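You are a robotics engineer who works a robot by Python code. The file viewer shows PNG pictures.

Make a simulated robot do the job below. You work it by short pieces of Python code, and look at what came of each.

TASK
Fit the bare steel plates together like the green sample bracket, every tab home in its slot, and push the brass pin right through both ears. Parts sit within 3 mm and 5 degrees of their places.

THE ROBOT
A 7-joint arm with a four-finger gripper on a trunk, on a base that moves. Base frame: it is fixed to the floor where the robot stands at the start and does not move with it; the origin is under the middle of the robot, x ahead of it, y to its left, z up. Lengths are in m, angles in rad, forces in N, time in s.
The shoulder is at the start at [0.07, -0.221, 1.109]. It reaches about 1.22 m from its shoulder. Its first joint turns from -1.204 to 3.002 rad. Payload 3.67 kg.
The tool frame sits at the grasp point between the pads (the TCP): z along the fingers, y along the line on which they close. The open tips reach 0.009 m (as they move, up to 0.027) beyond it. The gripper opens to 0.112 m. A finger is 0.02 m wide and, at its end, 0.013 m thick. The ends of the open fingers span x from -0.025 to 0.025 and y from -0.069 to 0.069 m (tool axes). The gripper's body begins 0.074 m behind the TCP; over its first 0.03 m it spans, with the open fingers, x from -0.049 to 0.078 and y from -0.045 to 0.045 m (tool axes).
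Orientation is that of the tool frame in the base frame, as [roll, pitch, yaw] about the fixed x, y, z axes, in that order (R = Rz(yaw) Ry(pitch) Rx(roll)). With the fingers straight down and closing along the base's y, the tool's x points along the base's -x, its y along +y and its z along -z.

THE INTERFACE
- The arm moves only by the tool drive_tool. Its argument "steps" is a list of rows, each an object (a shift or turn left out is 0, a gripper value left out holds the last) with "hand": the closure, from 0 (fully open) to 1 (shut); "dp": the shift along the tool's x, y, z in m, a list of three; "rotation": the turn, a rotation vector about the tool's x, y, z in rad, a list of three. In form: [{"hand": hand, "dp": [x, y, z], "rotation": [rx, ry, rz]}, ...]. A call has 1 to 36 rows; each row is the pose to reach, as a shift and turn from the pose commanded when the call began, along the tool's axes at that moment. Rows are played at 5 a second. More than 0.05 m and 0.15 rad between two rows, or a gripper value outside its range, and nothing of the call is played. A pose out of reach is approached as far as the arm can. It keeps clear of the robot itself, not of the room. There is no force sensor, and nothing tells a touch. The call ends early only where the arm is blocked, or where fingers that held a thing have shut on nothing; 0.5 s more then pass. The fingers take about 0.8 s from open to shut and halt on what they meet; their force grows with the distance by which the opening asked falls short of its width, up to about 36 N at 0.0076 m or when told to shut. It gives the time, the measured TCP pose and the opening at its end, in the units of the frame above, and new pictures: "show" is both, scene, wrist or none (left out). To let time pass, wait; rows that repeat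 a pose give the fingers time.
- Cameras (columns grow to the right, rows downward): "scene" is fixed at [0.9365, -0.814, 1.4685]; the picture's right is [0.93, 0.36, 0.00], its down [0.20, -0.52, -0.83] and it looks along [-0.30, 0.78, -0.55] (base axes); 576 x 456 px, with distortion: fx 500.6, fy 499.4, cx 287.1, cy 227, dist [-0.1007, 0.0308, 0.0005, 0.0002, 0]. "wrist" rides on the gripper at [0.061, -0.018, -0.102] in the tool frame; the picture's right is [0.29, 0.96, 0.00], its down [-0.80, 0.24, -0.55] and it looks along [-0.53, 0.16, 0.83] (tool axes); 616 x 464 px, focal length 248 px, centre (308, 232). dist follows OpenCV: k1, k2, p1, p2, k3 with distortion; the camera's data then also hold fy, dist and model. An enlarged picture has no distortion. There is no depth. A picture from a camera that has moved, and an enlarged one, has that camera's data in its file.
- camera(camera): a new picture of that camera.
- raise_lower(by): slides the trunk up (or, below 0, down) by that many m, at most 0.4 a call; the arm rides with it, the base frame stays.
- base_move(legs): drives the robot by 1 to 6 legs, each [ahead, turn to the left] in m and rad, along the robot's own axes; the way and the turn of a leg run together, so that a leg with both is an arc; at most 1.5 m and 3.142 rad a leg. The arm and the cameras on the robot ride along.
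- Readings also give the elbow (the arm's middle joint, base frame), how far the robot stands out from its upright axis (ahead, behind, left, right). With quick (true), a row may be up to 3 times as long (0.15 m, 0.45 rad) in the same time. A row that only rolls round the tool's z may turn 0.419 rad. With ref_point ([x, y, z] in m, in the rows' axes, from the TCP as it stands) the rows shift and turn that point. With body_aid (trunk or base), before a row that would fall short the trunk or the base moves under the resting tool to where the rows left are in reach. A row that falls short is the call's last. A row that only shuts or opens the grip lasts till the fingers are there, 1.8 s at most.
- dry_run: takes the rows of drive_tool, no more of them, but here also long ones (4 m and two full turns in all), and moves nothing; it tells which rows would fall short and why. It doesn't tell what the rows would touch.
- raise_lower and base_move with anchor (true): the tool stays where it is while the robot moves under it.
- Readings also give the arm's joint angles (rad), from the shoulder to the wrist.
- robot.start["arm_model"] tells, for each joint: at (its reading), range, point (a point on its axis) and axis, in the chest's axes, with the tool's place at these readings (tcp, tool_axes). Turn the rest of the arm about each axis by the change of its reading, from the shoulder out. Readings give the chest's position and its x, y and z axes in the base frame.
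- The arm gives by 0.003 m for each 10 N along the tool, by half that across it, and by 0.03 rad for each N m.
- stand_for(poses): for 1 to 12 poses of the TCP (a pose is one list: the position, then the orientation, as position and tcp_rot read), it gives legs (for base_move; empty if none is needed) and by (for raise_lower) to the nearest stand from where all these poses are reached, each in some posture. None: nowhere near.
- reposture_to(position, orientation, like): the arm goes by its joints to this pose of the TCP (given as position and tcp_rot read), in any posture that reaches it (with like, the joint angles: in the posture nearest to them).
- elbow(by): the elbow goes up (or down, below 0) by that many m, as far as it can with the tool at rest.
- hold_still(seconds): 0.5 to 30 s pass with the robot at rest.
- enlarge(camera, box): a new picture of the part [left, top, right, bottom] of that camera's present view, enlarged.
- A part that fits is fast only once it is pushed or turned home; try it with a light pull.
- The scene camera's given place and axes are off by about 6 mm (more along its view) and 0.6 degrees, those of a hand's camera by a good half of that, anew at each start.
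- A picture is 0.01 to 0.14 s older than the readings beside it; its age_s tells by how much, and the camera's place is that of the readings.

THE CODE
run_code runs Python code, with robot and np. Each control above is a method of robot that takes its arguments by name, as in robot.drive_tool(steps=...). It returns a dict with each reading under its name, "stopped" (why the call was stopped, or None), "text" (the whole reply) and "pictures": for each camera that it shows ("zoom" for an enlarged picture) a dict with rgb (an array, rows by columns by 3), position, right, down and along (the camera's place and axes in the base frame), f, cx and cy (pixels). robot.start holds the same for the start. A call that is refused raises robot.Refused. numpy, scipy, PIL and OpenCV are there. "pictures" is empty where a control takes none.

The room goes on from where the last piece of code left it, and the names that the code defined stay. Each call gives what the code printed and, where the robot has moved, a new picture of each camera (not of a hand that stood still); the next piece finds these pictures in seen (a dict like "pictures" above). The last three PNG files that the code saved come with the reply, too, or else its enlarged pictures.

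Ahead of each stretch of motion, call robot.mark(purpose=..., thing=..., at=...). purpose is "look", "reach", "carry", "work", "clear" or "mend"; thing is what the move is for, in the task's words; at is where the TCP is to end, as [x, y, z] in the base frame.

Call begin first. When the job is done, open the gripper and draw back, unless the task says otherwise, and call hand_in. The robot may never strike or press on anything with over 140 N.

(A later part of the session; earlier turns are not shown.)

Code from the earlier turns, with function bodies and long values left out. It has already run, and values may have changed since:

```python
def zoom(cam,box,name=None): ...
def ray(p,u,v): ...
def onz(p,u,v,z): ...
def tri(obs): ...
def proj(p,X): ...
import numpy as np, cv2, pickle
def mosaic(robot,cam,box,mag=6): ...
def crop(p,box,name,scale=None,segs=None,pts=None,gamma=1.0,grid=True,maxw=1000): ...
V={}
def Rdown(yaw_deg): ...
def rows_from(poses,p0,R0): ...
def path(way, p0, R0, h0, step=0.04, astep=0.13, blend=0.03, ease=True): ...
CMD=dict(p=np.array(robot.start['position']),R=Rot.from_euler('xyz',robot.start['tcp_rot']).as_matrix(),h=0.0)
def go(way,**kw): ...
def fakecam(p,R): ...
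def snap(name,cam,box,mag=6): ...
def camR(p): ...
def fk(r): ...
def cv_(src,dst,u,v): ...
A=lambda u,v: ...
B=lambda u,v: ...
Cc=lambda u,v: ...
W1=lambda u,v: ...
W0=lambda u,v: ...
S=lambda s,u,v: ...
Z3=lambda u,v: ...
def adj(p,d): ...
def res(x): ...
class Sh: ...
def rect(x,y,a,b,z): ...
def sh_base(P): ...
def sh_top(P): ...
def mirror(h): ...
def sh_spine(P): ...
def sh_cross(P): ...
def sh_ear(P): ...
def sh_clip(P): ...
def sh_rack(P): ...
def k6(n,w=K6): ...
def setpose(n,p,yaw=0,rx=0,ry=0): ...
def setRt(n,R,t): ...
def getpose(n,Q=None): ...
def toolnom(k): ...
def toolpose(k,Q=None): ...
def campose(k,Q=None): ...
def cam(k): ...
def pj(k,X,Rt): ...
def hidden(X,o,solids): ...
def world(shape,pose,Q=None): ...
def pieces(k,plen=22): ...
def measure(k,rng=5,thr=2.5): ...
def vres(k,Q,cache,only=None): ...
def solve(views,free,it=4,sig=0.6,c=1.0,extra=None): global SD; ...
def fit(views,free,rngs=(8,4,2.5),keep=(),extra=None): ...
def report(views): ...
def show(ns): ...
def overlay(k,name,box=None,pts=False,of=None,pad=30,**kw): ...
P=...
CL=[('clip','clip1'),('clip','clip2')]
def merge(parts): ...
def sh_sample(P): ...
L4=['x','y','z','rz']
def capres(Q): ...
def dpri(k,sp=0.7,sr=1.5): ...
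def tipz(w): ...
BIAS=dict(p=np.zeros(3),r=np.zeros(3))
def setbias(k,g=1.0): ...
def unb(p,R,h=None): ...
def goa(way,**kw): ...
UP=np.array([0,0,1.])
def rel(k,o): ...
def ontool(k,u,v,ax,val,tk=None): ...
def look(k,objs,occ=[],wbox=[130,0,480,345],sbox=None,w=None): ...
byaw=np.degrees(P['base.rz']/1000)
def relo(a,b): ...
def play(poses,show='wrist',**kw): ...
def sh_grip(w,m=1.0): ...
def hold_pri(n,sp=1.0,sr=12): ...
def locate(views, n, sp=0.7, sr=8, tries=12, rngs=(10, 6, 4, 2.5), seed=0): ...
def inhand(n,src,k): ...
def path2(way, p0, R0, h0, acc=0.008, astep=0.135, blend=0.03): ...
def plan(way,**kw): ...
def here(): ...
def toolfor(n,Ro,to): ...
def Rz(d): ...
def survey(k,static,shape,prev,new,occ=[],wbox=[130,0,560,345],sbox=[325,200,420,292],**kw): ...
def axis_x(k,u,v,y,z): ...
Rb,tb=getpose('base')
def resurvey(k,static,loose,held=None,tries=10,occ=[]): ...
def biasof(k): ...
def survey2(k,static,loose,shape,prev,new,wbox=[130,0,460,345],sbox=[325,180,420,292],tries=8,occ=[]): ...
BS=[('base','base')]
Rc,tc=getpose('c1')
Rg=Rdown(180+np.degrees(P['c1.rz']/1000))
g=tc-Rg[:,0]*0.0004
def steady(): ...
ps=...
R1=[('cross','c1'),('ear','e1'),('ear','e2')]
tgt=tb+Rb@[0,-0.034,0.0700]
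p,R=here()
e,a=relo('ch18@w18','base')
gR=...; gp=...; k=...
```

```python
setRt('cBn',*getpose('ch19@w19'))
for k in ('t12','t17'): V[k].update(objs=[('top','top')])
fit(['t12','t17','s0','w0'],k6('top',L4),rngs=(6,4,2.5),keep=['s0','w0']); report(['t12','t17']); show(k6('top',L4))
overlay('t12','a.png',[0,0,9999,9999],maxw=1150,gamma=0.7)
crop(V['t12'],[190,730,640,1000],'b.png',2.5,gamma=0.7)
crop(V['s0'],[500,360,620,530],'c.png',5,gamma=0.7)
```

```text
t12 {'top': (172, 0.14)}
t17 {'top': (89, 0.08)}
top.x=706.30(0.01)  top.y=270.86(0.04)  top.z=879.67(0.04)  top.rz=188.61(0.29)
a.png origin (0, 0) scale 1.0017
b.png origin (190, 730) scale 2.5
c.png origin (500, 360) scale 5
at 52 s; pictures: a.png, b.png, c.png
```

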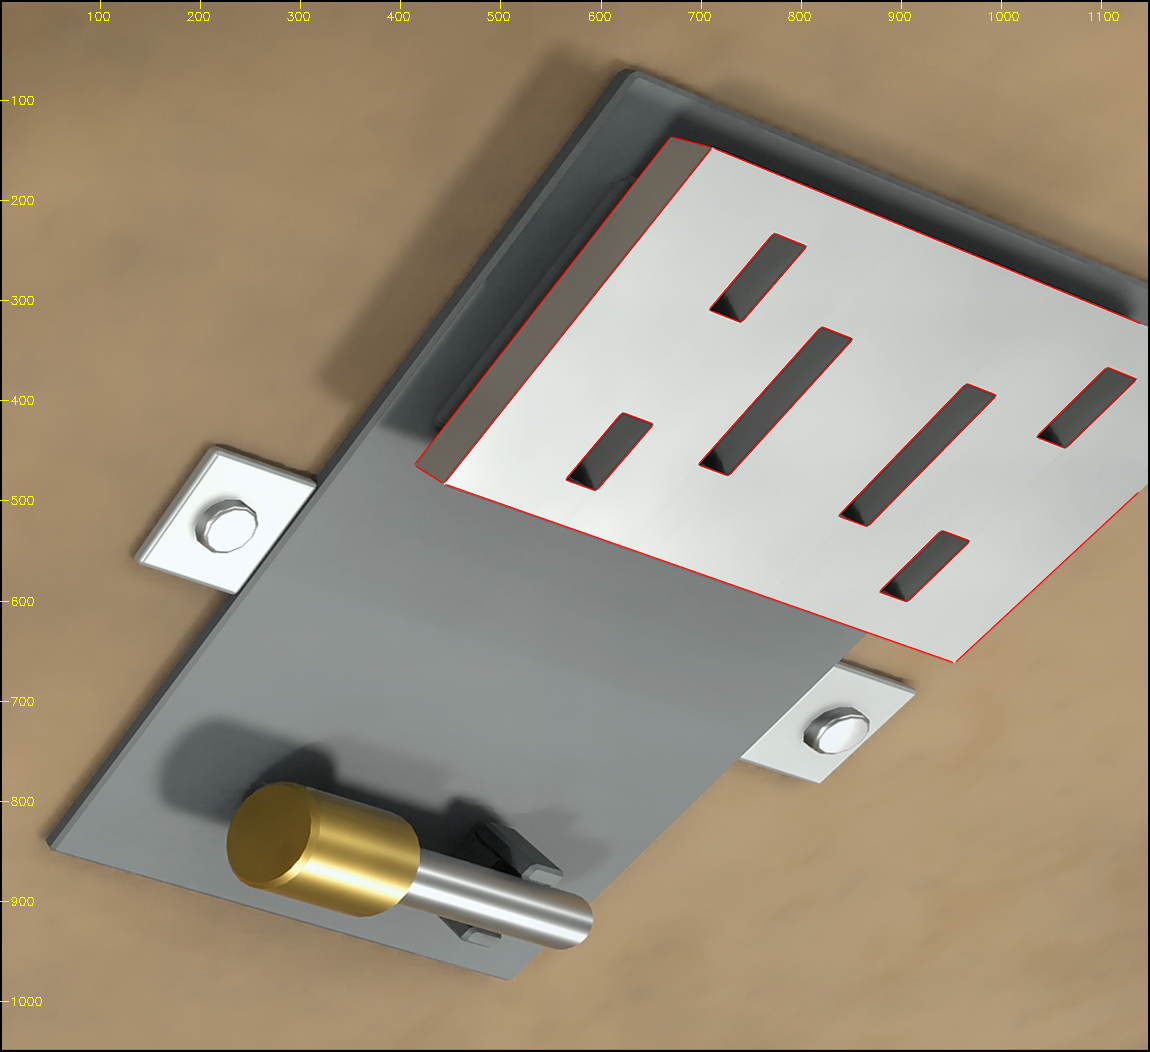

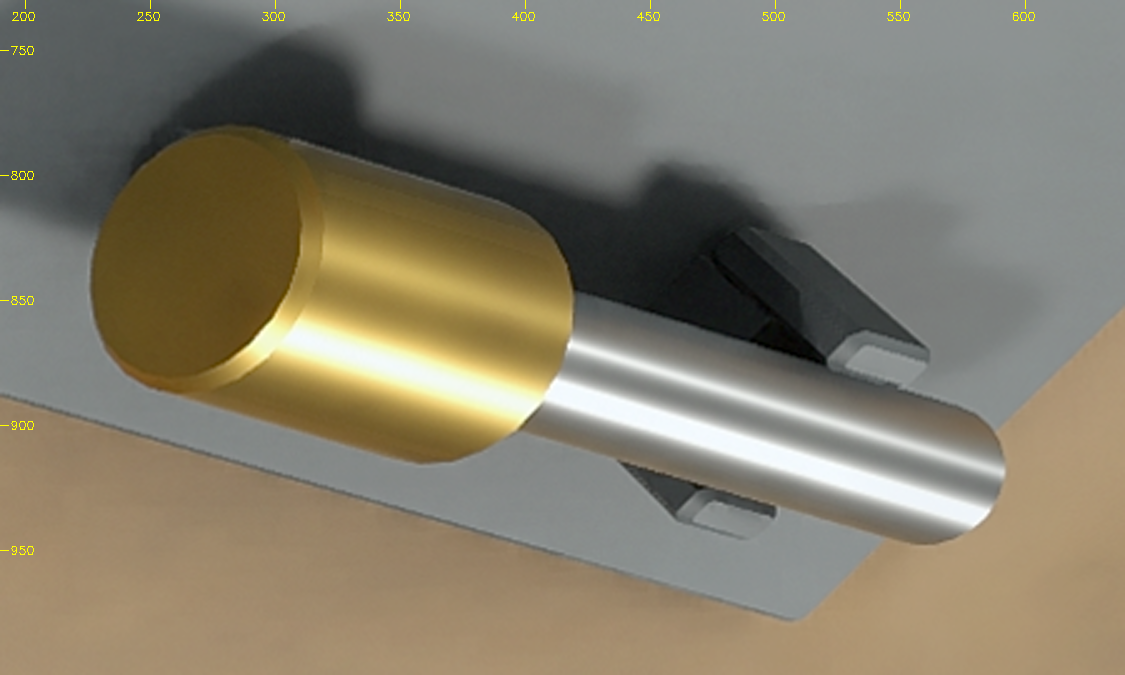

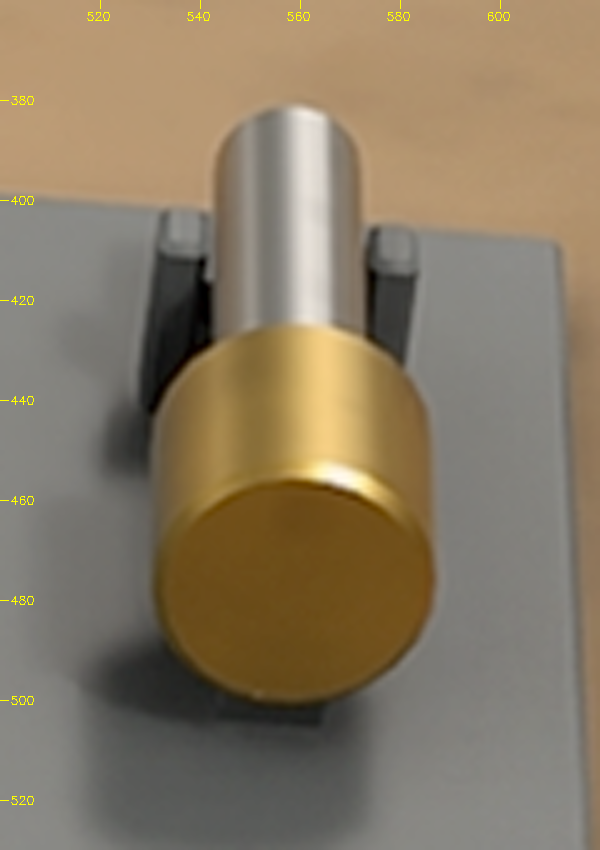

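```python
robot.mark(purpose='clear',thing='second steel cross plate',at=(gp+UP*0.06).tolist())
r=play([unb(gp,gR),unb(gp,gR,0.78)],show='none')
Rt_,tt_=getpose('top'); Rg=Rdown(270+np.degrees(P['top.rz']/1000)); g=tt_+UP*0.0135-Rg[:,0]*0.0004
robot.mark(purpose='reach',thing='steel top plate',at=g.tolist())
steady(); BIAS['r']=np.array([-0.003,-0.001,-0.001])
ps=plan([(gp+UP*0.028,gR,None,0.010),(gp+UP*0.072,gR,None,0.03),(g+UP*0.065,Rg,0.30,0.045),(g,Rg,None,0.015)],acc=0.008,blend=0.02); r=play(ps)
look('w20',[('top','top')],wbox=[100,0,460,345],sbox=[325,140,420,292]); fit(['w20'],k6('dw20'),rngs=(20,12,8,4,2.5)); report(['w20']); print(rel('w20','top'),biasof('w20'))
V['s20']['objs']+=BS+[('spine','spn'),('cross','cAn'),('cross','cBn')]; measure('s20',3); report(['s20'])
overlay('w20','a.png',[0,0,9999,9999],maxw=900,gamma=0.8);overlay('s20','b.png',[0,0,9999,9999],maxw=1100,gamma=0.8)
```

```text
rows 2 t 53.1 stopped None pos [0.8174, -0.0376, 0.9373] w 0.0249 err mm [-0.1021  0.2401 -0.0216] rot err mrad [-2.9707 -1.1409  5.399 ]
rows 24 t 58.4 stopped None pos [0.7067, 0.2731, 0.8912] w 0.0781 err mm [ 0.4784  1.801  -1.3917] rot err mrad [-0.1653  0.1455  5.1843]
w20 {'top': (331, 0.1)}
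(array([ 0.1381,  1.7663, 12.5389]), array([  0.0403,   0.2286, -89.8066])) (array([-0.1206,  1.318 , -0.3811]), array([ 1.0525, -0.9389,  2.3714]))
s20 {'top': (64, 0.08), 'base': (85, 0.22), 'spn': (40, 0.04), 'cAn': (54, 0.08), 'cBn': (54, 0.2)}
a.png origin (0, 0) scale 0.4159
b.png origin (0, 0) scale 1.1918
at 58 s; pictures: scene, wrist, a.png, b.png
```

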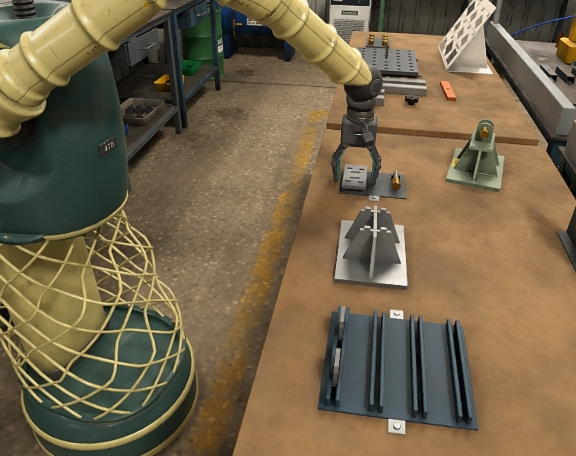

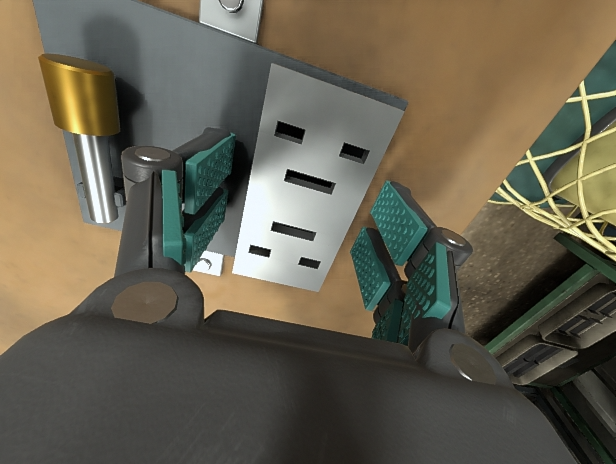

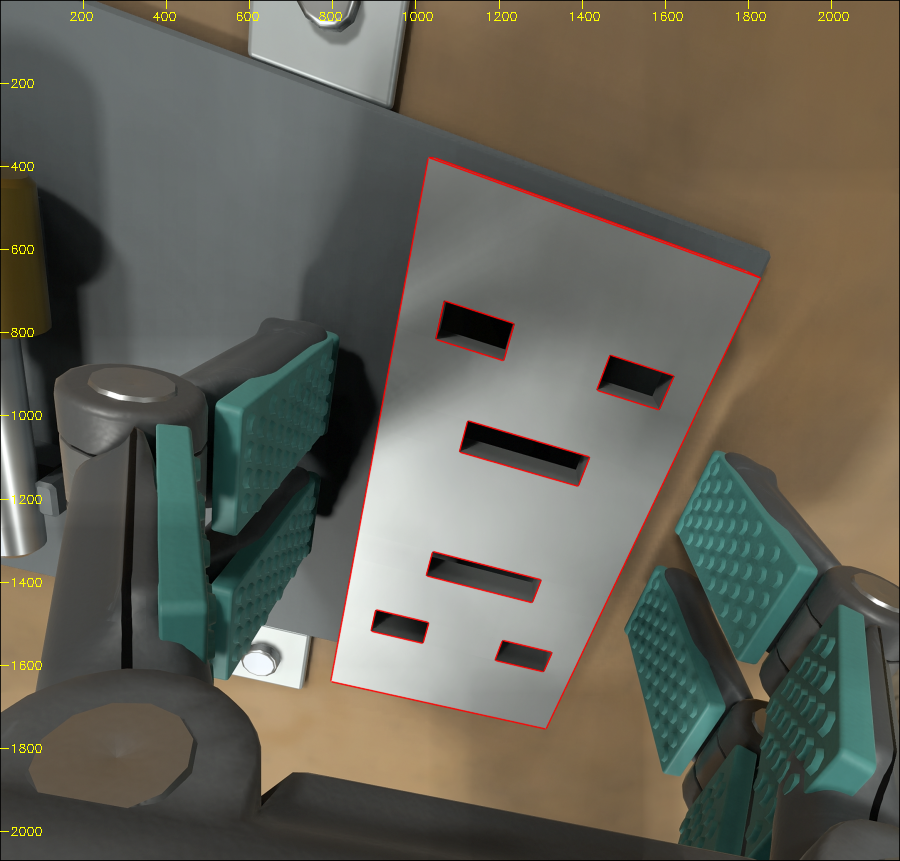

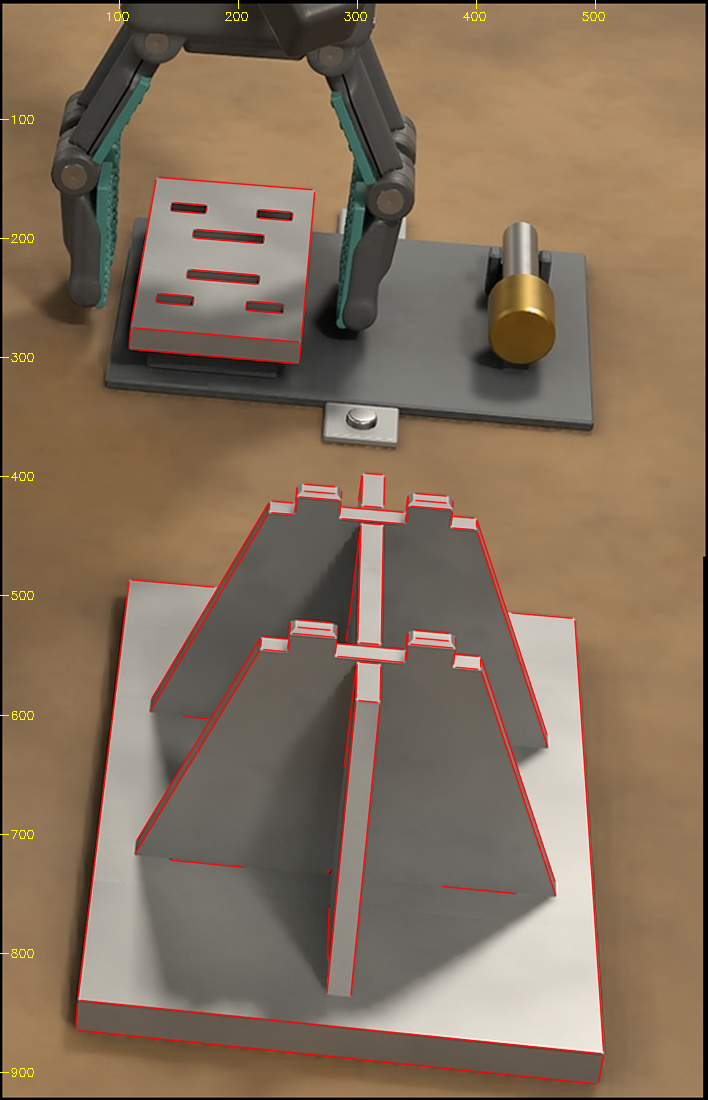

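```python
snap('t20','wrist',[28,40,131,235]); V['t20']['same']='w20'
r=play([(CMD['p'],CMD['R'],1.0)])
assert 0.05<r['gripper_width']<0.059
inhand('th0','top','w20'); P['th0.y']=0; P['th0.rz']=np.pi/2*1000; show(k6('th0'))
tgt=tb+Rb@[0.0002,0.0002,0.0781]
gp,gR=toolfor('th0',Rb,tgt)
robot.mark(purpose='carry',thing='steel top plate',at=gp.tolist())
p,R=here()
r=play(plan([(p+UP*0.04,R,None,0.015),(gp+Rb@[0,0.14,0.035],gR,None,0.03),(gp+UP*0.04,gR,None,0.03),(gp+UP*0.011,gR,None,0.008)],acc=0.006,blend=0.025))
ASM=[('spine','spn'),('cross','cAn'),('cross','cBn')]
survey2('w21',BS,[],'top','th0','th21',wbox=[130,0,500,345],sbox=[325,170,420,292],tries=15,occ=ASM)
for k in ('w21','s21'): V[k]['objs']+=ASM; V[k]['occ']=[]; measure(k,3)
report(['w21','s21'])
overlay('w21','a.png',[0,0,9999,9999],maxw=1000,gamma=0.8);overlay('s21','b.png',[0,0,9999,9999],maxw=900,gamma=0.8)
```

```text
rows 1 t 59.2 stopped None pos [0.7066, 0.273, 0.891] w 0.0558 err mm [ 0.3784  1.701  -1.5917] rot err mrad [-0.1653  0.1455  5.1843]
th0.x=1.82(0.00)  th0.y=0.00(0.00)  th0.z=-12.53(0.00)  th0.rx=-3.99(0.00)  th0.ry=0.69(0.00)  th0.rz=1570.80(0.00)
rows 20 t 64.4 stopped None pos [0.8097, -0.0027, 0.9685] w 0.0558 err mm [-0.9434 -0.2964 -0.2357] rot err mrad [ 0.9036 -0.0869 -1.2913]
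locate th21 272.0 350
w21 {'base': (102, 0.1), 'th21@w21': (285, 0.13)}
s21 {'base': (81, 0.27), 'th21@w21': (65, 0.17)}
dw21.x=1.21(0.06)  dw21.y=0.67(0.07)  dw21.z=-0.16(0.04)  dw21.rx=-0.31(0.58)  dw21.ry=-0.81(0.53)  dw21.rz=-0.43(0.27)
th21@w21 (array([-0.9567,  1.3645, 88.4616]), array([ 0.1571,  0.1045, -0.264 ]))
th21.x=1.72(0.01)  th21.y=-0.03(0.01)  th21.z=-12.43(0.01)  th21.rx=-3.87(0.29)  th21.ry=2.20(0.72)  th21.rz=1569.85(0.16)
bias [-1.3076  0.7389 -0.1544] [-0.5004 -0.1615 -4.6698]
w21 {'base': (102, 0.09), 'th21@w21': (283, 0.13), 'spn': (36, 0.38), 'cBn': (22, 0.68)}
s21 {'base': (81, 0.27), 'th21@w21': (66, 0.16), 'spn': (26, 0.03), 'cAn': (17, 0.04), 'cBn': (31, 0.11)}
a.png origin (0, 0) scale 0.4496
b.png origin (0, 0) scale 1.2162
at 64 s; pictures: scene, wrist, a.png, b.png
```

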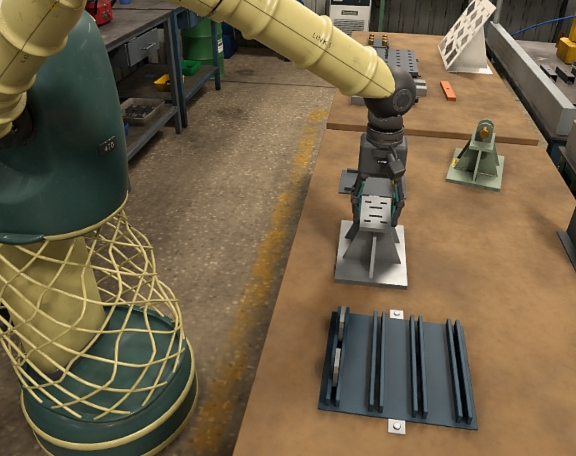

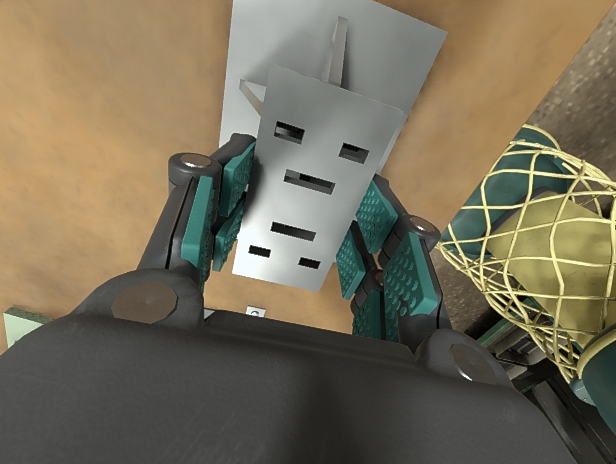

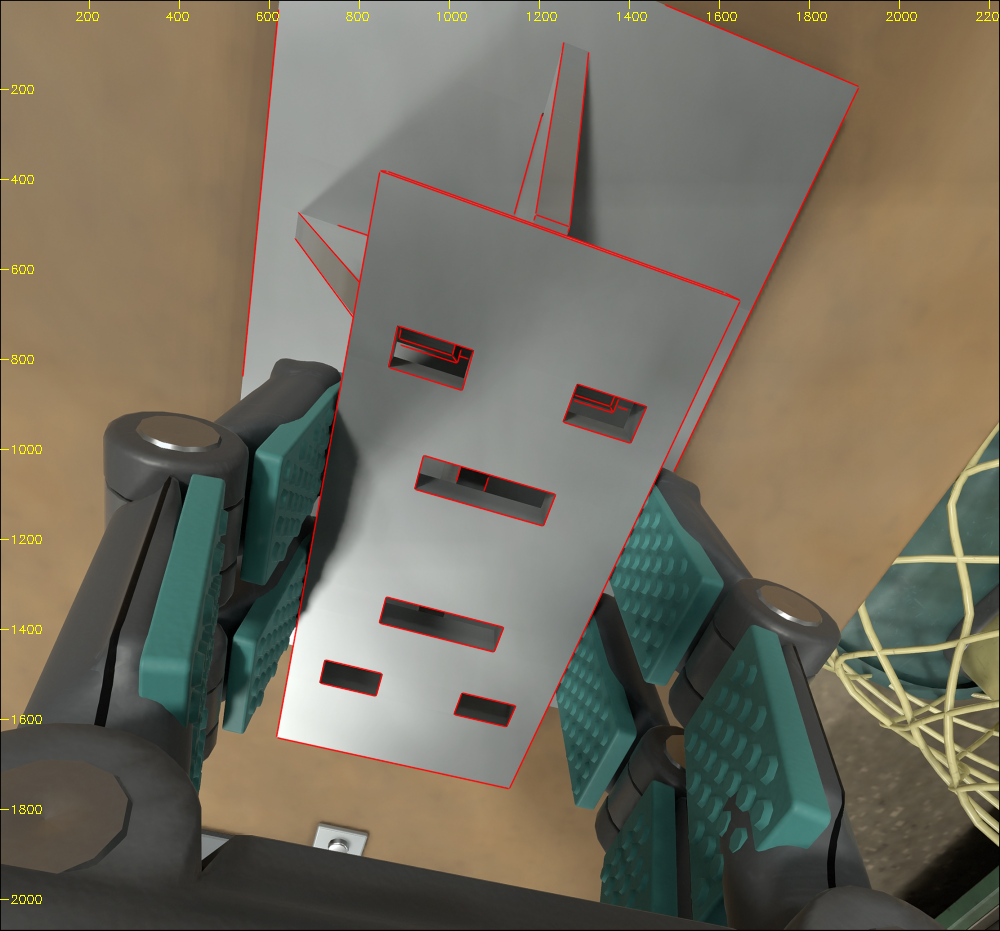

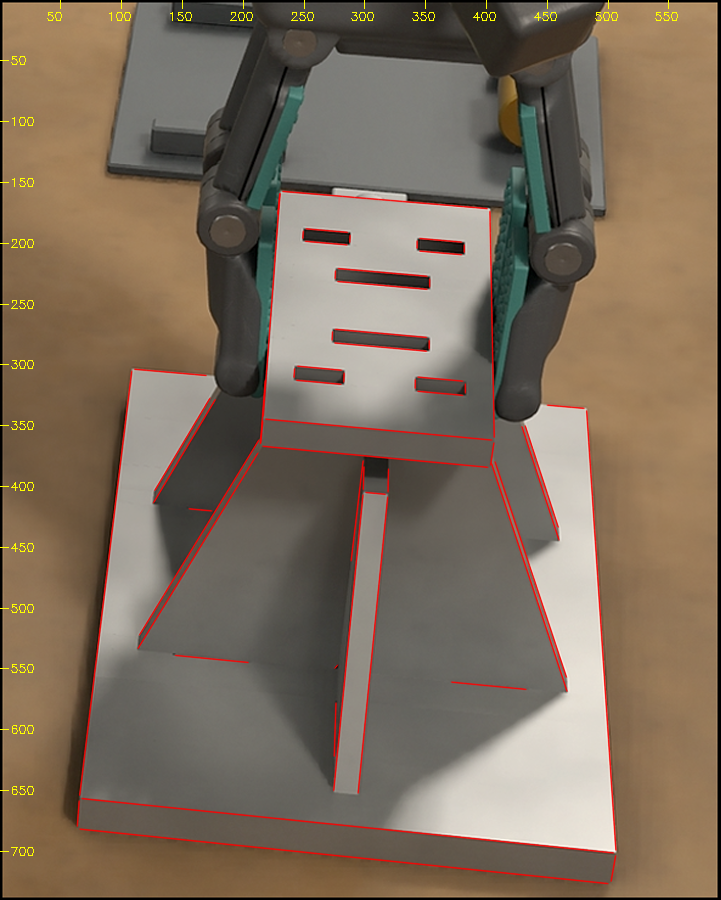

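```python
setbias('w21',0.55)
gp,gR=toolfor('th21',Rb,tgt)
r=play([unb(gp+UP*z,gR) for z in (0.0098,0.0085,0.0072,0.006,0.0045,0.003)])
survey2('w22',BS,[],'top','th21','th22',wbox=[190,0,480,300],sbox=[325,180,420,292],tries=6,occ=ASM)
e,a=relo('th22@w22','base'); k='22'
if e[2]<82.3 and np.abs(a).max()<1:
    robot.mark(purpose='work',thing='steel top plate',at=gp.tolist())
    r=play([unb(gp+UP*z,gR) for z in (0.001,-0.002,-0.004)])
    survey2('w23',BS,[],'top','th22','th23',wbox=[190,0,480,300],sbox=[325,180,420,292],tries=6,occ=ASM); k='23'
overlay('w'+k,'a.png',[0,0,9999,9999],maxw=1000,gamma=0.7);overlay('s'+k,'b.png',[0,0,9999,9999],maxw=900,gamma=0.8)
```

```text
bias w21 [-1.3076  0.7389 -0.1544] [-0.5004 -0.1615 -4.6698]
rows 6 t 65.9 stopped None pos [0.8108, -0.0028, 0.9627] w 0.0558 err mm [-0.588   0.1258  1.6609] rot err mrad [-0.5335  4.5907  0.7698]
locate th22 288.9 353
w22 {'base': (104, 0.06), 'th22@w22': (286, 0.12)}
s22 {'base': (82, 0.26), 'th22@w22': (67, 0.13)}
dw22.x=-0.55(0.06)  dw22.y=0.86(0.06)  dw22.z=-0.25(0.04)  dw22.rx=0.16(0.58)  dw22.ry=-1.40(0.51)  dw22.rz=0.82(0.26)
th22@w22 (array([ 0.4572,  0.5057, 82.3113]), array([0.166 , 0.1676, 0.2024]))
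th22.x=1.72(0.01)  th22.y=-0.03(0.01)  th22.z=-12.43(0.01)  th22.rx=-4.04(0.30)  th22.ry=2.11(0.72)  th22.rz=1569.87(0.16)
bias [-0.4883  0.7071  1.3867] [0.7599 3.0399 0.4888]
a.png origin (0, 0) scale 0.5556
b.png origin (0, 0) scale 1.3255
at 66 s; pictures: scene, wrist, a.png, b.png
```

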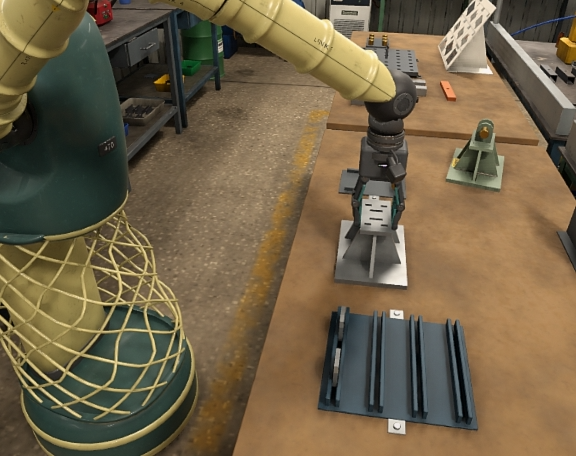

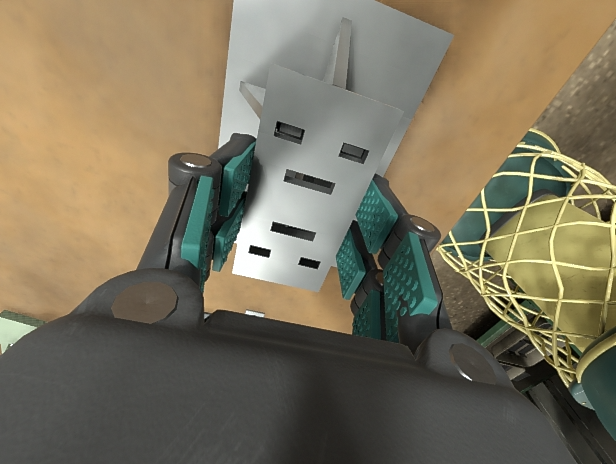

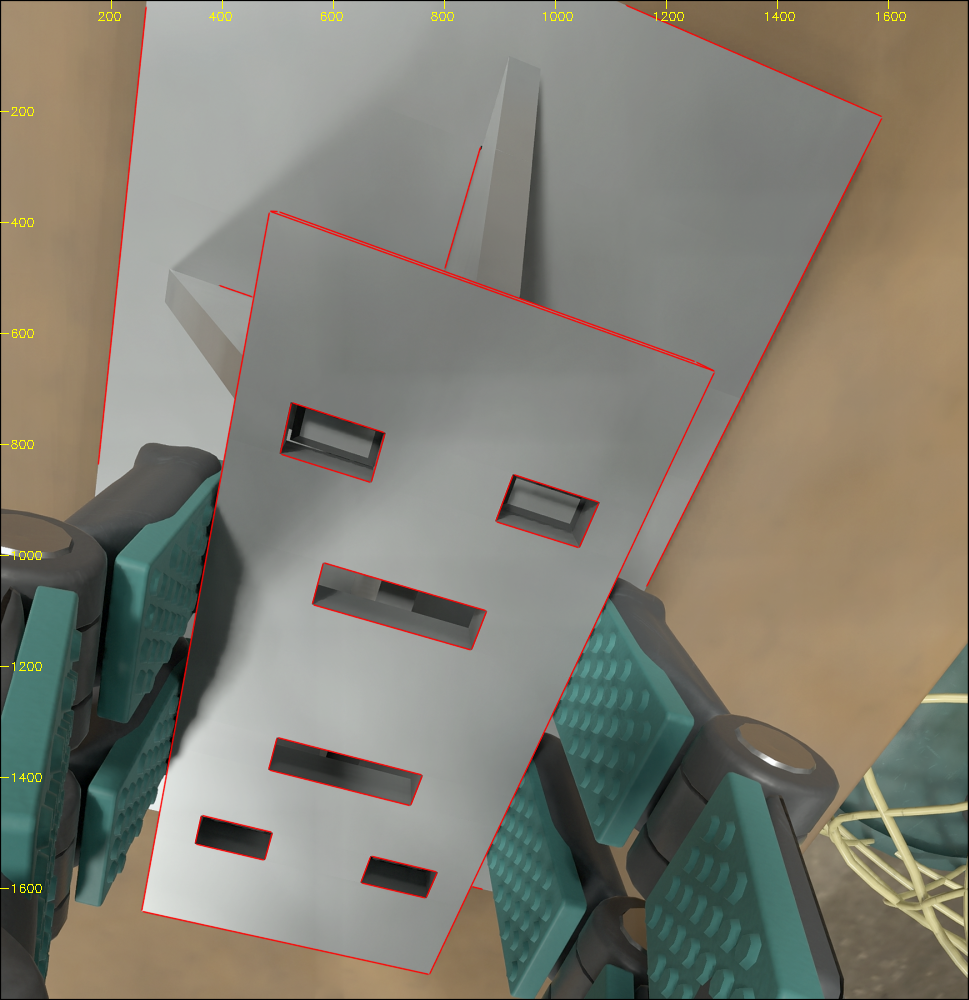

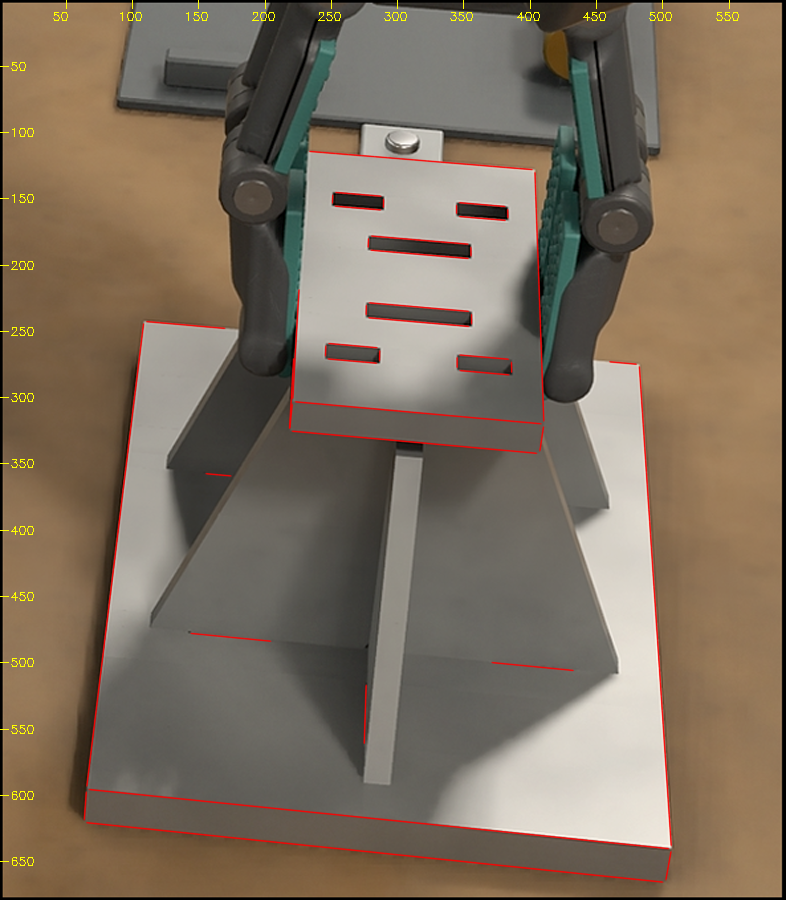

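```python
robot.mark(purpose='work',thing='steel top plate',at=gp.tolist())
BIAS['r']+=np.array([0.001,0.001,0.002])
r=play([unb(gp+UP*z,gR) for z in (0.001,-0.0015,-0.004)])
survey2('w23',BS,[],'top','th22','th23',wbox=[190,0,480,300],sbox=[325,180,420,292],tries=6,occ=ASM); k='23'
overlay('w'+k,'a.png',[0,0,9999,9999],maxw=1000,gamma=0.7);overlay('s'+k,'b.png',[0,0,9999,9999],maxw=900,gamma=0.8)
```

```text
rows 3 t 66.8 stopped None pos [0.8109, -0.0031, 0.9587] w 0.0558 err mm [-0.488  -0.1742  4.6609] rot err mrad [-1.0764  3.2199  4.7541]
locate th23 275.5 333
w23 {'base': (104, 0.06), 'th23@w23': (274, 0.12)}
s23 {'base': (82, 0.23), 'th23@w23': (59, 0.09)}
dw23.x=1.24(0.06)  dw23.y=0.94(0.06)  dw23.z=0.22(0.03)  dw23.rx=1.38(0.53)  dw23.ry=-2.37(0.54)  dw23.rz=0.18(0.24)
th23@w23 (array([ 0.0918,  0.6037, 77.9721]), array([-0.0204,  0.0429,  0.1789]))
th23.x=1.72(0.01)  th23.y=-0.04(0.01)  th23.z=-12.42(0.02)  th23.rx=-4.90(0.31)  th23.ry=1.73(0.72)  th23.rz=1569.83(0.17)
bias [-0.8877  0.7498  4.0406] [-0.2151  1.7839  2.1292]
a.png origin (0, 0) scale 0.5556
b.png origin (0, 0) scale 1.3255
at 67 s; pictures: scene, wrist, a.png, b.png
```

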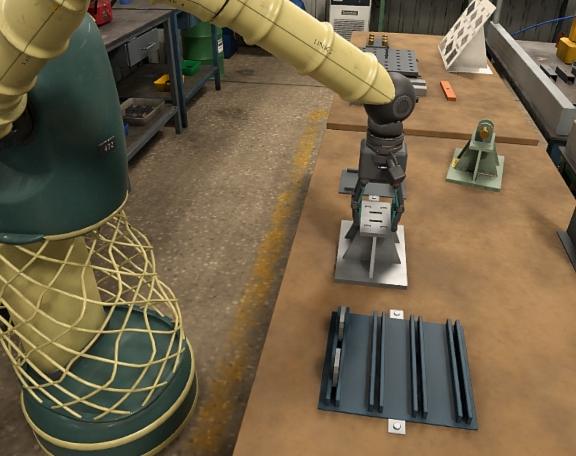

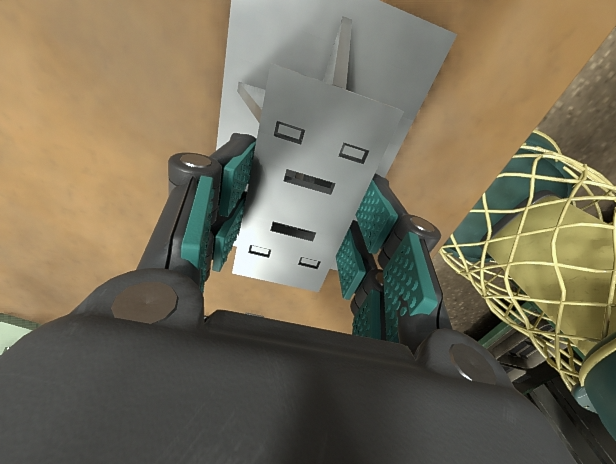

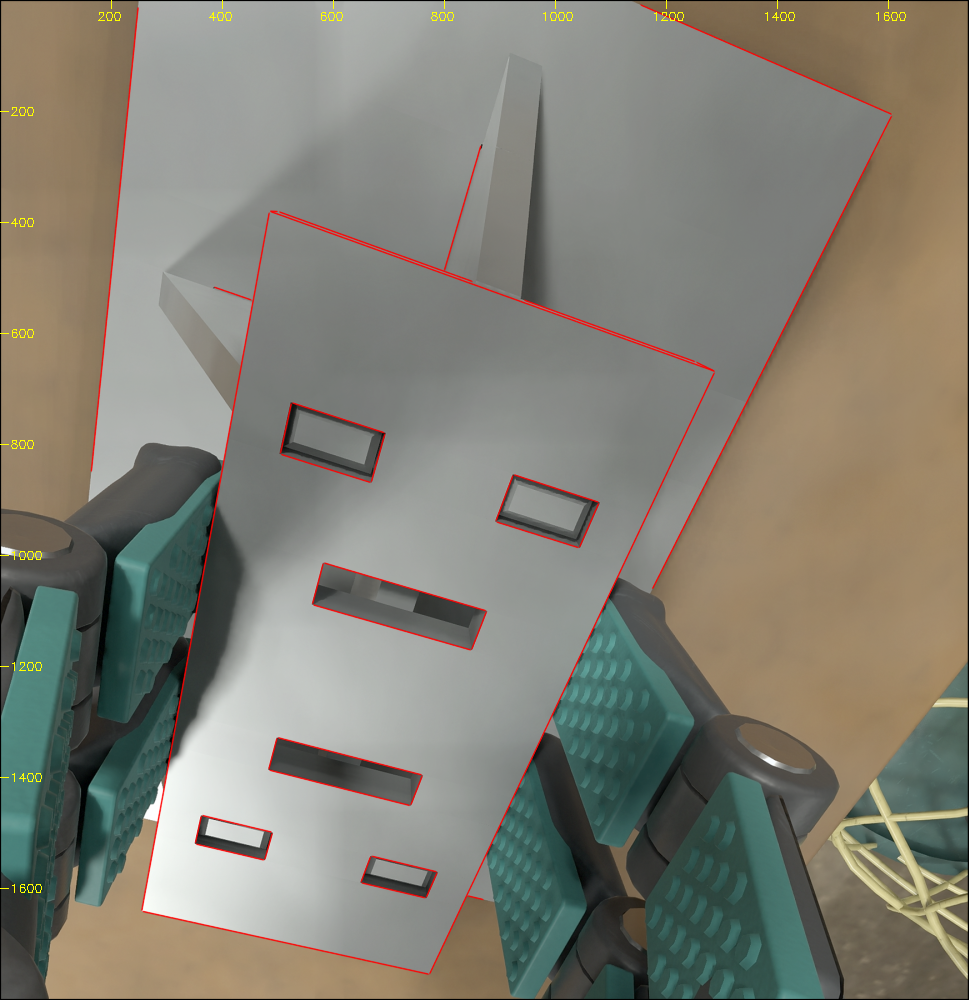

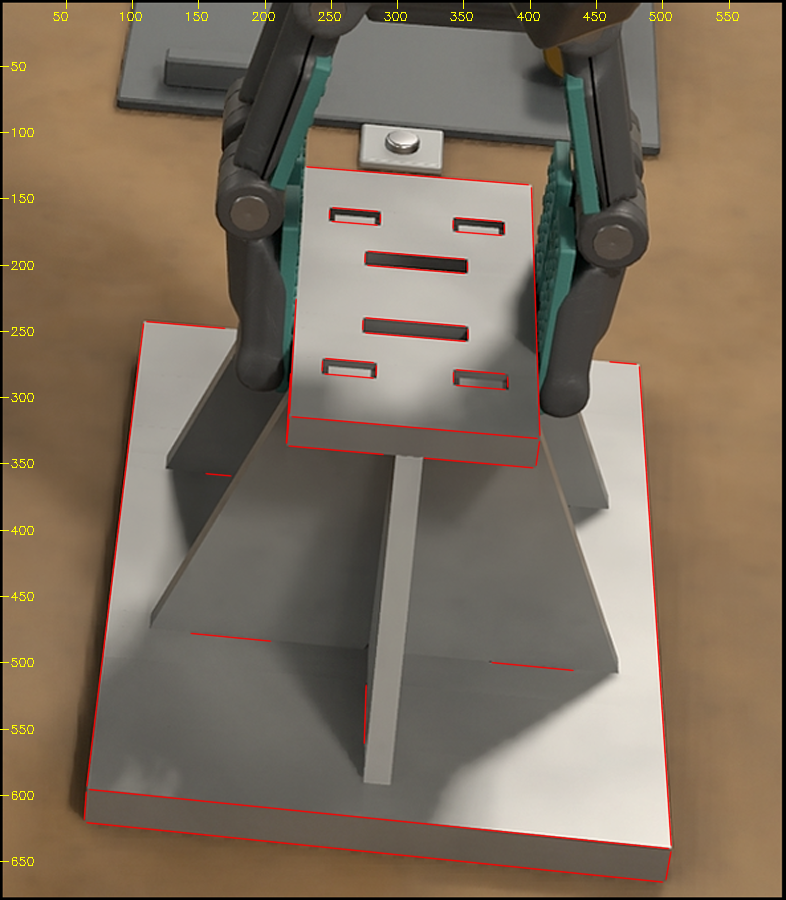

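```python
setRt('tpn',*getpose('th23@w23'))
robot.mark(purpose='clear',thing='steel top plate',at=(gp+UP*0.04).tolist())
r=play([unb(gp,gR),unb(gp,gR,0.38)],show='none')
def eargrasp(n):
    Rc,tc=getpose(n); Rg=Rdown(180+np.degrees(P['c1.rz']/1000)); return tc+UP*0.0225-Rg[:,0]*0.0004,Rg
g,Rg=eargrasp('e2')
robot.mark(purpose='reach',thing='first steel ear',at=g.tolist())
steady()
ps=plan([(gp+UP*0.045,gR,None,0.02),(g+UP*0.06,Rg,0.78,0.045),(g,Rg,None,0.015)],acc=0.008,blend=0.02); r=play(ps)
look('w24',[('ear','e2'),('ear','e1')]+CL,[('rack','rack')],wbox=[130,0,460,345],sbox=[312,298,402,375]); 
fit(['w24'],k6('dw24'),rngs=(20,12,8,4,2.5)); report(['w24']); print(rel('w24','e2'),biasof('w24'))
overlay('w24','a.png',[0,0,9999,9999],maxw=900,gamma=0.8)
```

```text
rows 2 t 67.5 stopped None pos [0.8108, -0.003, 0.9586] w 0.0695 err mm [-0.588  -0.0742  0.5609] rot err mrad [0.8799 3.6357 4.7574]
rows 16 t 71.2 stopped None pos [0.8137, -0.2414, 0.9223] w 0.0248 err mm [-0.9239  1.2096  1.2908] rot err mrad [-3.4552  1.1606  5.6076]
w24 {'e2': (88, 0.13), 'e1': (48, 0.13), 'clip2': (9, 0.16)}
(array([ 1.9996,  0.1871, 22.6195]), array([  -0.1207,   -0.0136, -179.778 ])) (array([-0.4526,  1.4885,  0.7001]), array([-1.7283,  2.382 ,  3.2184]))
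a.png origin (0, 0) scale 0.4348
at 71 s; pictures: scene, wrist, a.png
```

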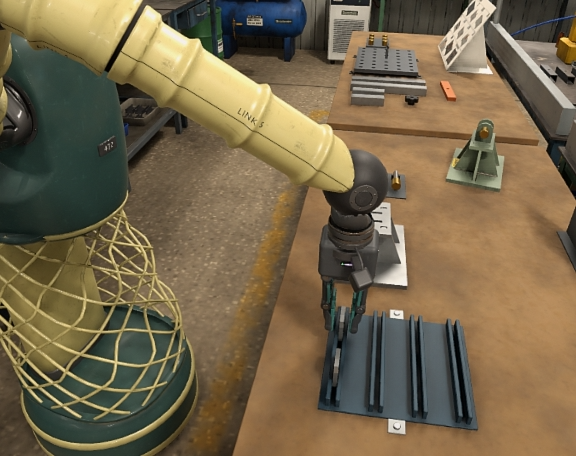

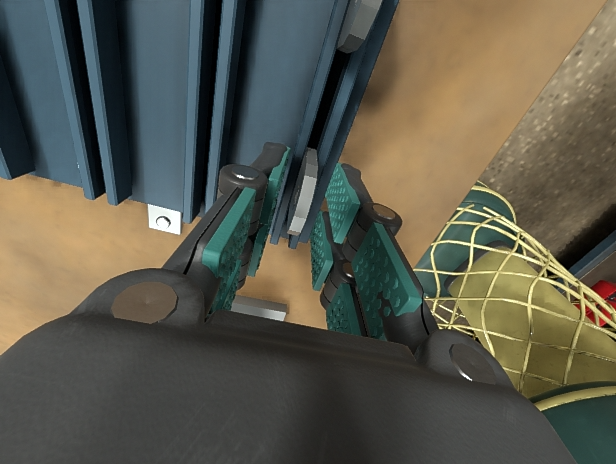

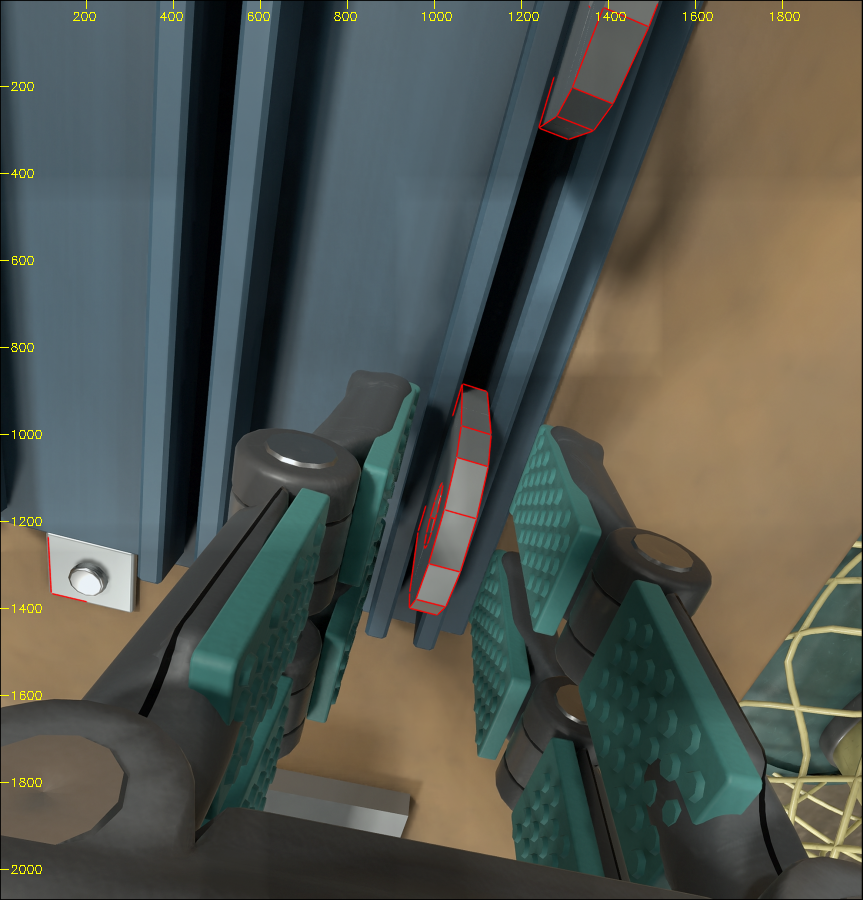

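```python
r=play([(CMD['p'],CMD['R'],1.0)])
assert 0.004<r['gripper_width']<0.007
inhand('eh0','e2','w24'); P['eh0.y']=-0.1;P['eh0.rz']=3142;P['eh0.rx']=0; show(k6('eh0'))
Rtp,ttp=getpose('tpn')
gp,gR=toolfor('eh0',Rtp,ttp+Rtp@[0,0.015,0.030])
robot.mark(purpose='carry',thing='first steel ear',at=gp.tolist())
p,R=here()
r=play(plan([(p+UP*0.028,R,None,0.006),(p+UP*0.085,R,None,0.025),(gp+Rb@[0,-0.10,0.035],Rdown(byaw+180+36),None,0.03),(gp+UP*0.04,gR,None,0.03),(gp+UP*0.011,gR,None,0.008)],acc=0.006,blend=0.022))
survey2('w25',BS,[('top','tpn')],'ear','eh0','eh25',wbox=[130,0,480,300],sbox=[325,160,420,292],tries=20,occ=ASM); print(relo('eh25@w25','tpn'))
overlay('w25','a.png',[0,0,9999,9999],maxw=1000,gamma=0.8);overlay('s25','b.png',of=['eh25','tpn'],maxw=900,gamma=0.8)
```

```text
rows 1 t 71.9 stopped None pos [0.8145, -0.2424, 0.9228] w 0.0058 err mm [-0.1239  0.2096  1.7908] rot err mrad [-3.4552  1.1606  5.6076]
eh0.x=1.99(0.00)  eh0.y=-0.10(0.00)  eh0.z=-22.62(0.00)  eh0.rx=0.00(0.00)  eh0.ry=-0.25(0.00)  eh0.rz=3142.00(0.00)
rows 25 t 77.4 stopped None pos [0.8104, 0.0117, 1.0099] w 0.0058 err mm [0.6647 0.4401 1.2187] rot err mrad [-0.2796  0.1798  3.7886]
locate tpn 203.1 243
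locate eh25 33.1 40
w25 {'base': (156, 0.05), 'tpn': (190, 0.07), 'eh25@w25': (26, 0.1)}
s25 {'base': (82, 0.2), 'tpn': (52, 0.14), 'eh25@w25': (14, 0.11)}
dw25.x=1.21(0.06)  dw25.y=-0.18(0.10)  dw25.z=0.37(0.03)  dw25.rx=-2.17(0.55)  dw25.ry=-1.51(0.40)  dw25.rz=-1.00(0.12)
tpn (array([ 0.2092,  0.4888, 77.9835]), array([-0.0274, -0.0777,  0.1702]))
eh25@w25 (array([  1.1262,  16.7195, 120.0158]), array([-0.0576,  0.0956,  0.3696]))
eh25.x=1.47(0.04)  eh25.y=-0.04(0.04)  eh25.z=-22.11(0.09)  eh25.rx=-0.01(1.12)  eh25.ry=-0.67(1.08)  eh25.rz=-3139.75(2.43)
bias [0.3058 1.221  1.1147] [-1.9046  0.1757  1.8893]
(array([ 1.0223, 16.2077, 42.0387]), array([-0.0299,  0.1732,  0.1994]))
a.png origin (0, 0) scale 0.4753
b.png origin (187, 117) scale 2.3256
at 77 s; pictures: scene, wrist, a.png, b.png
```

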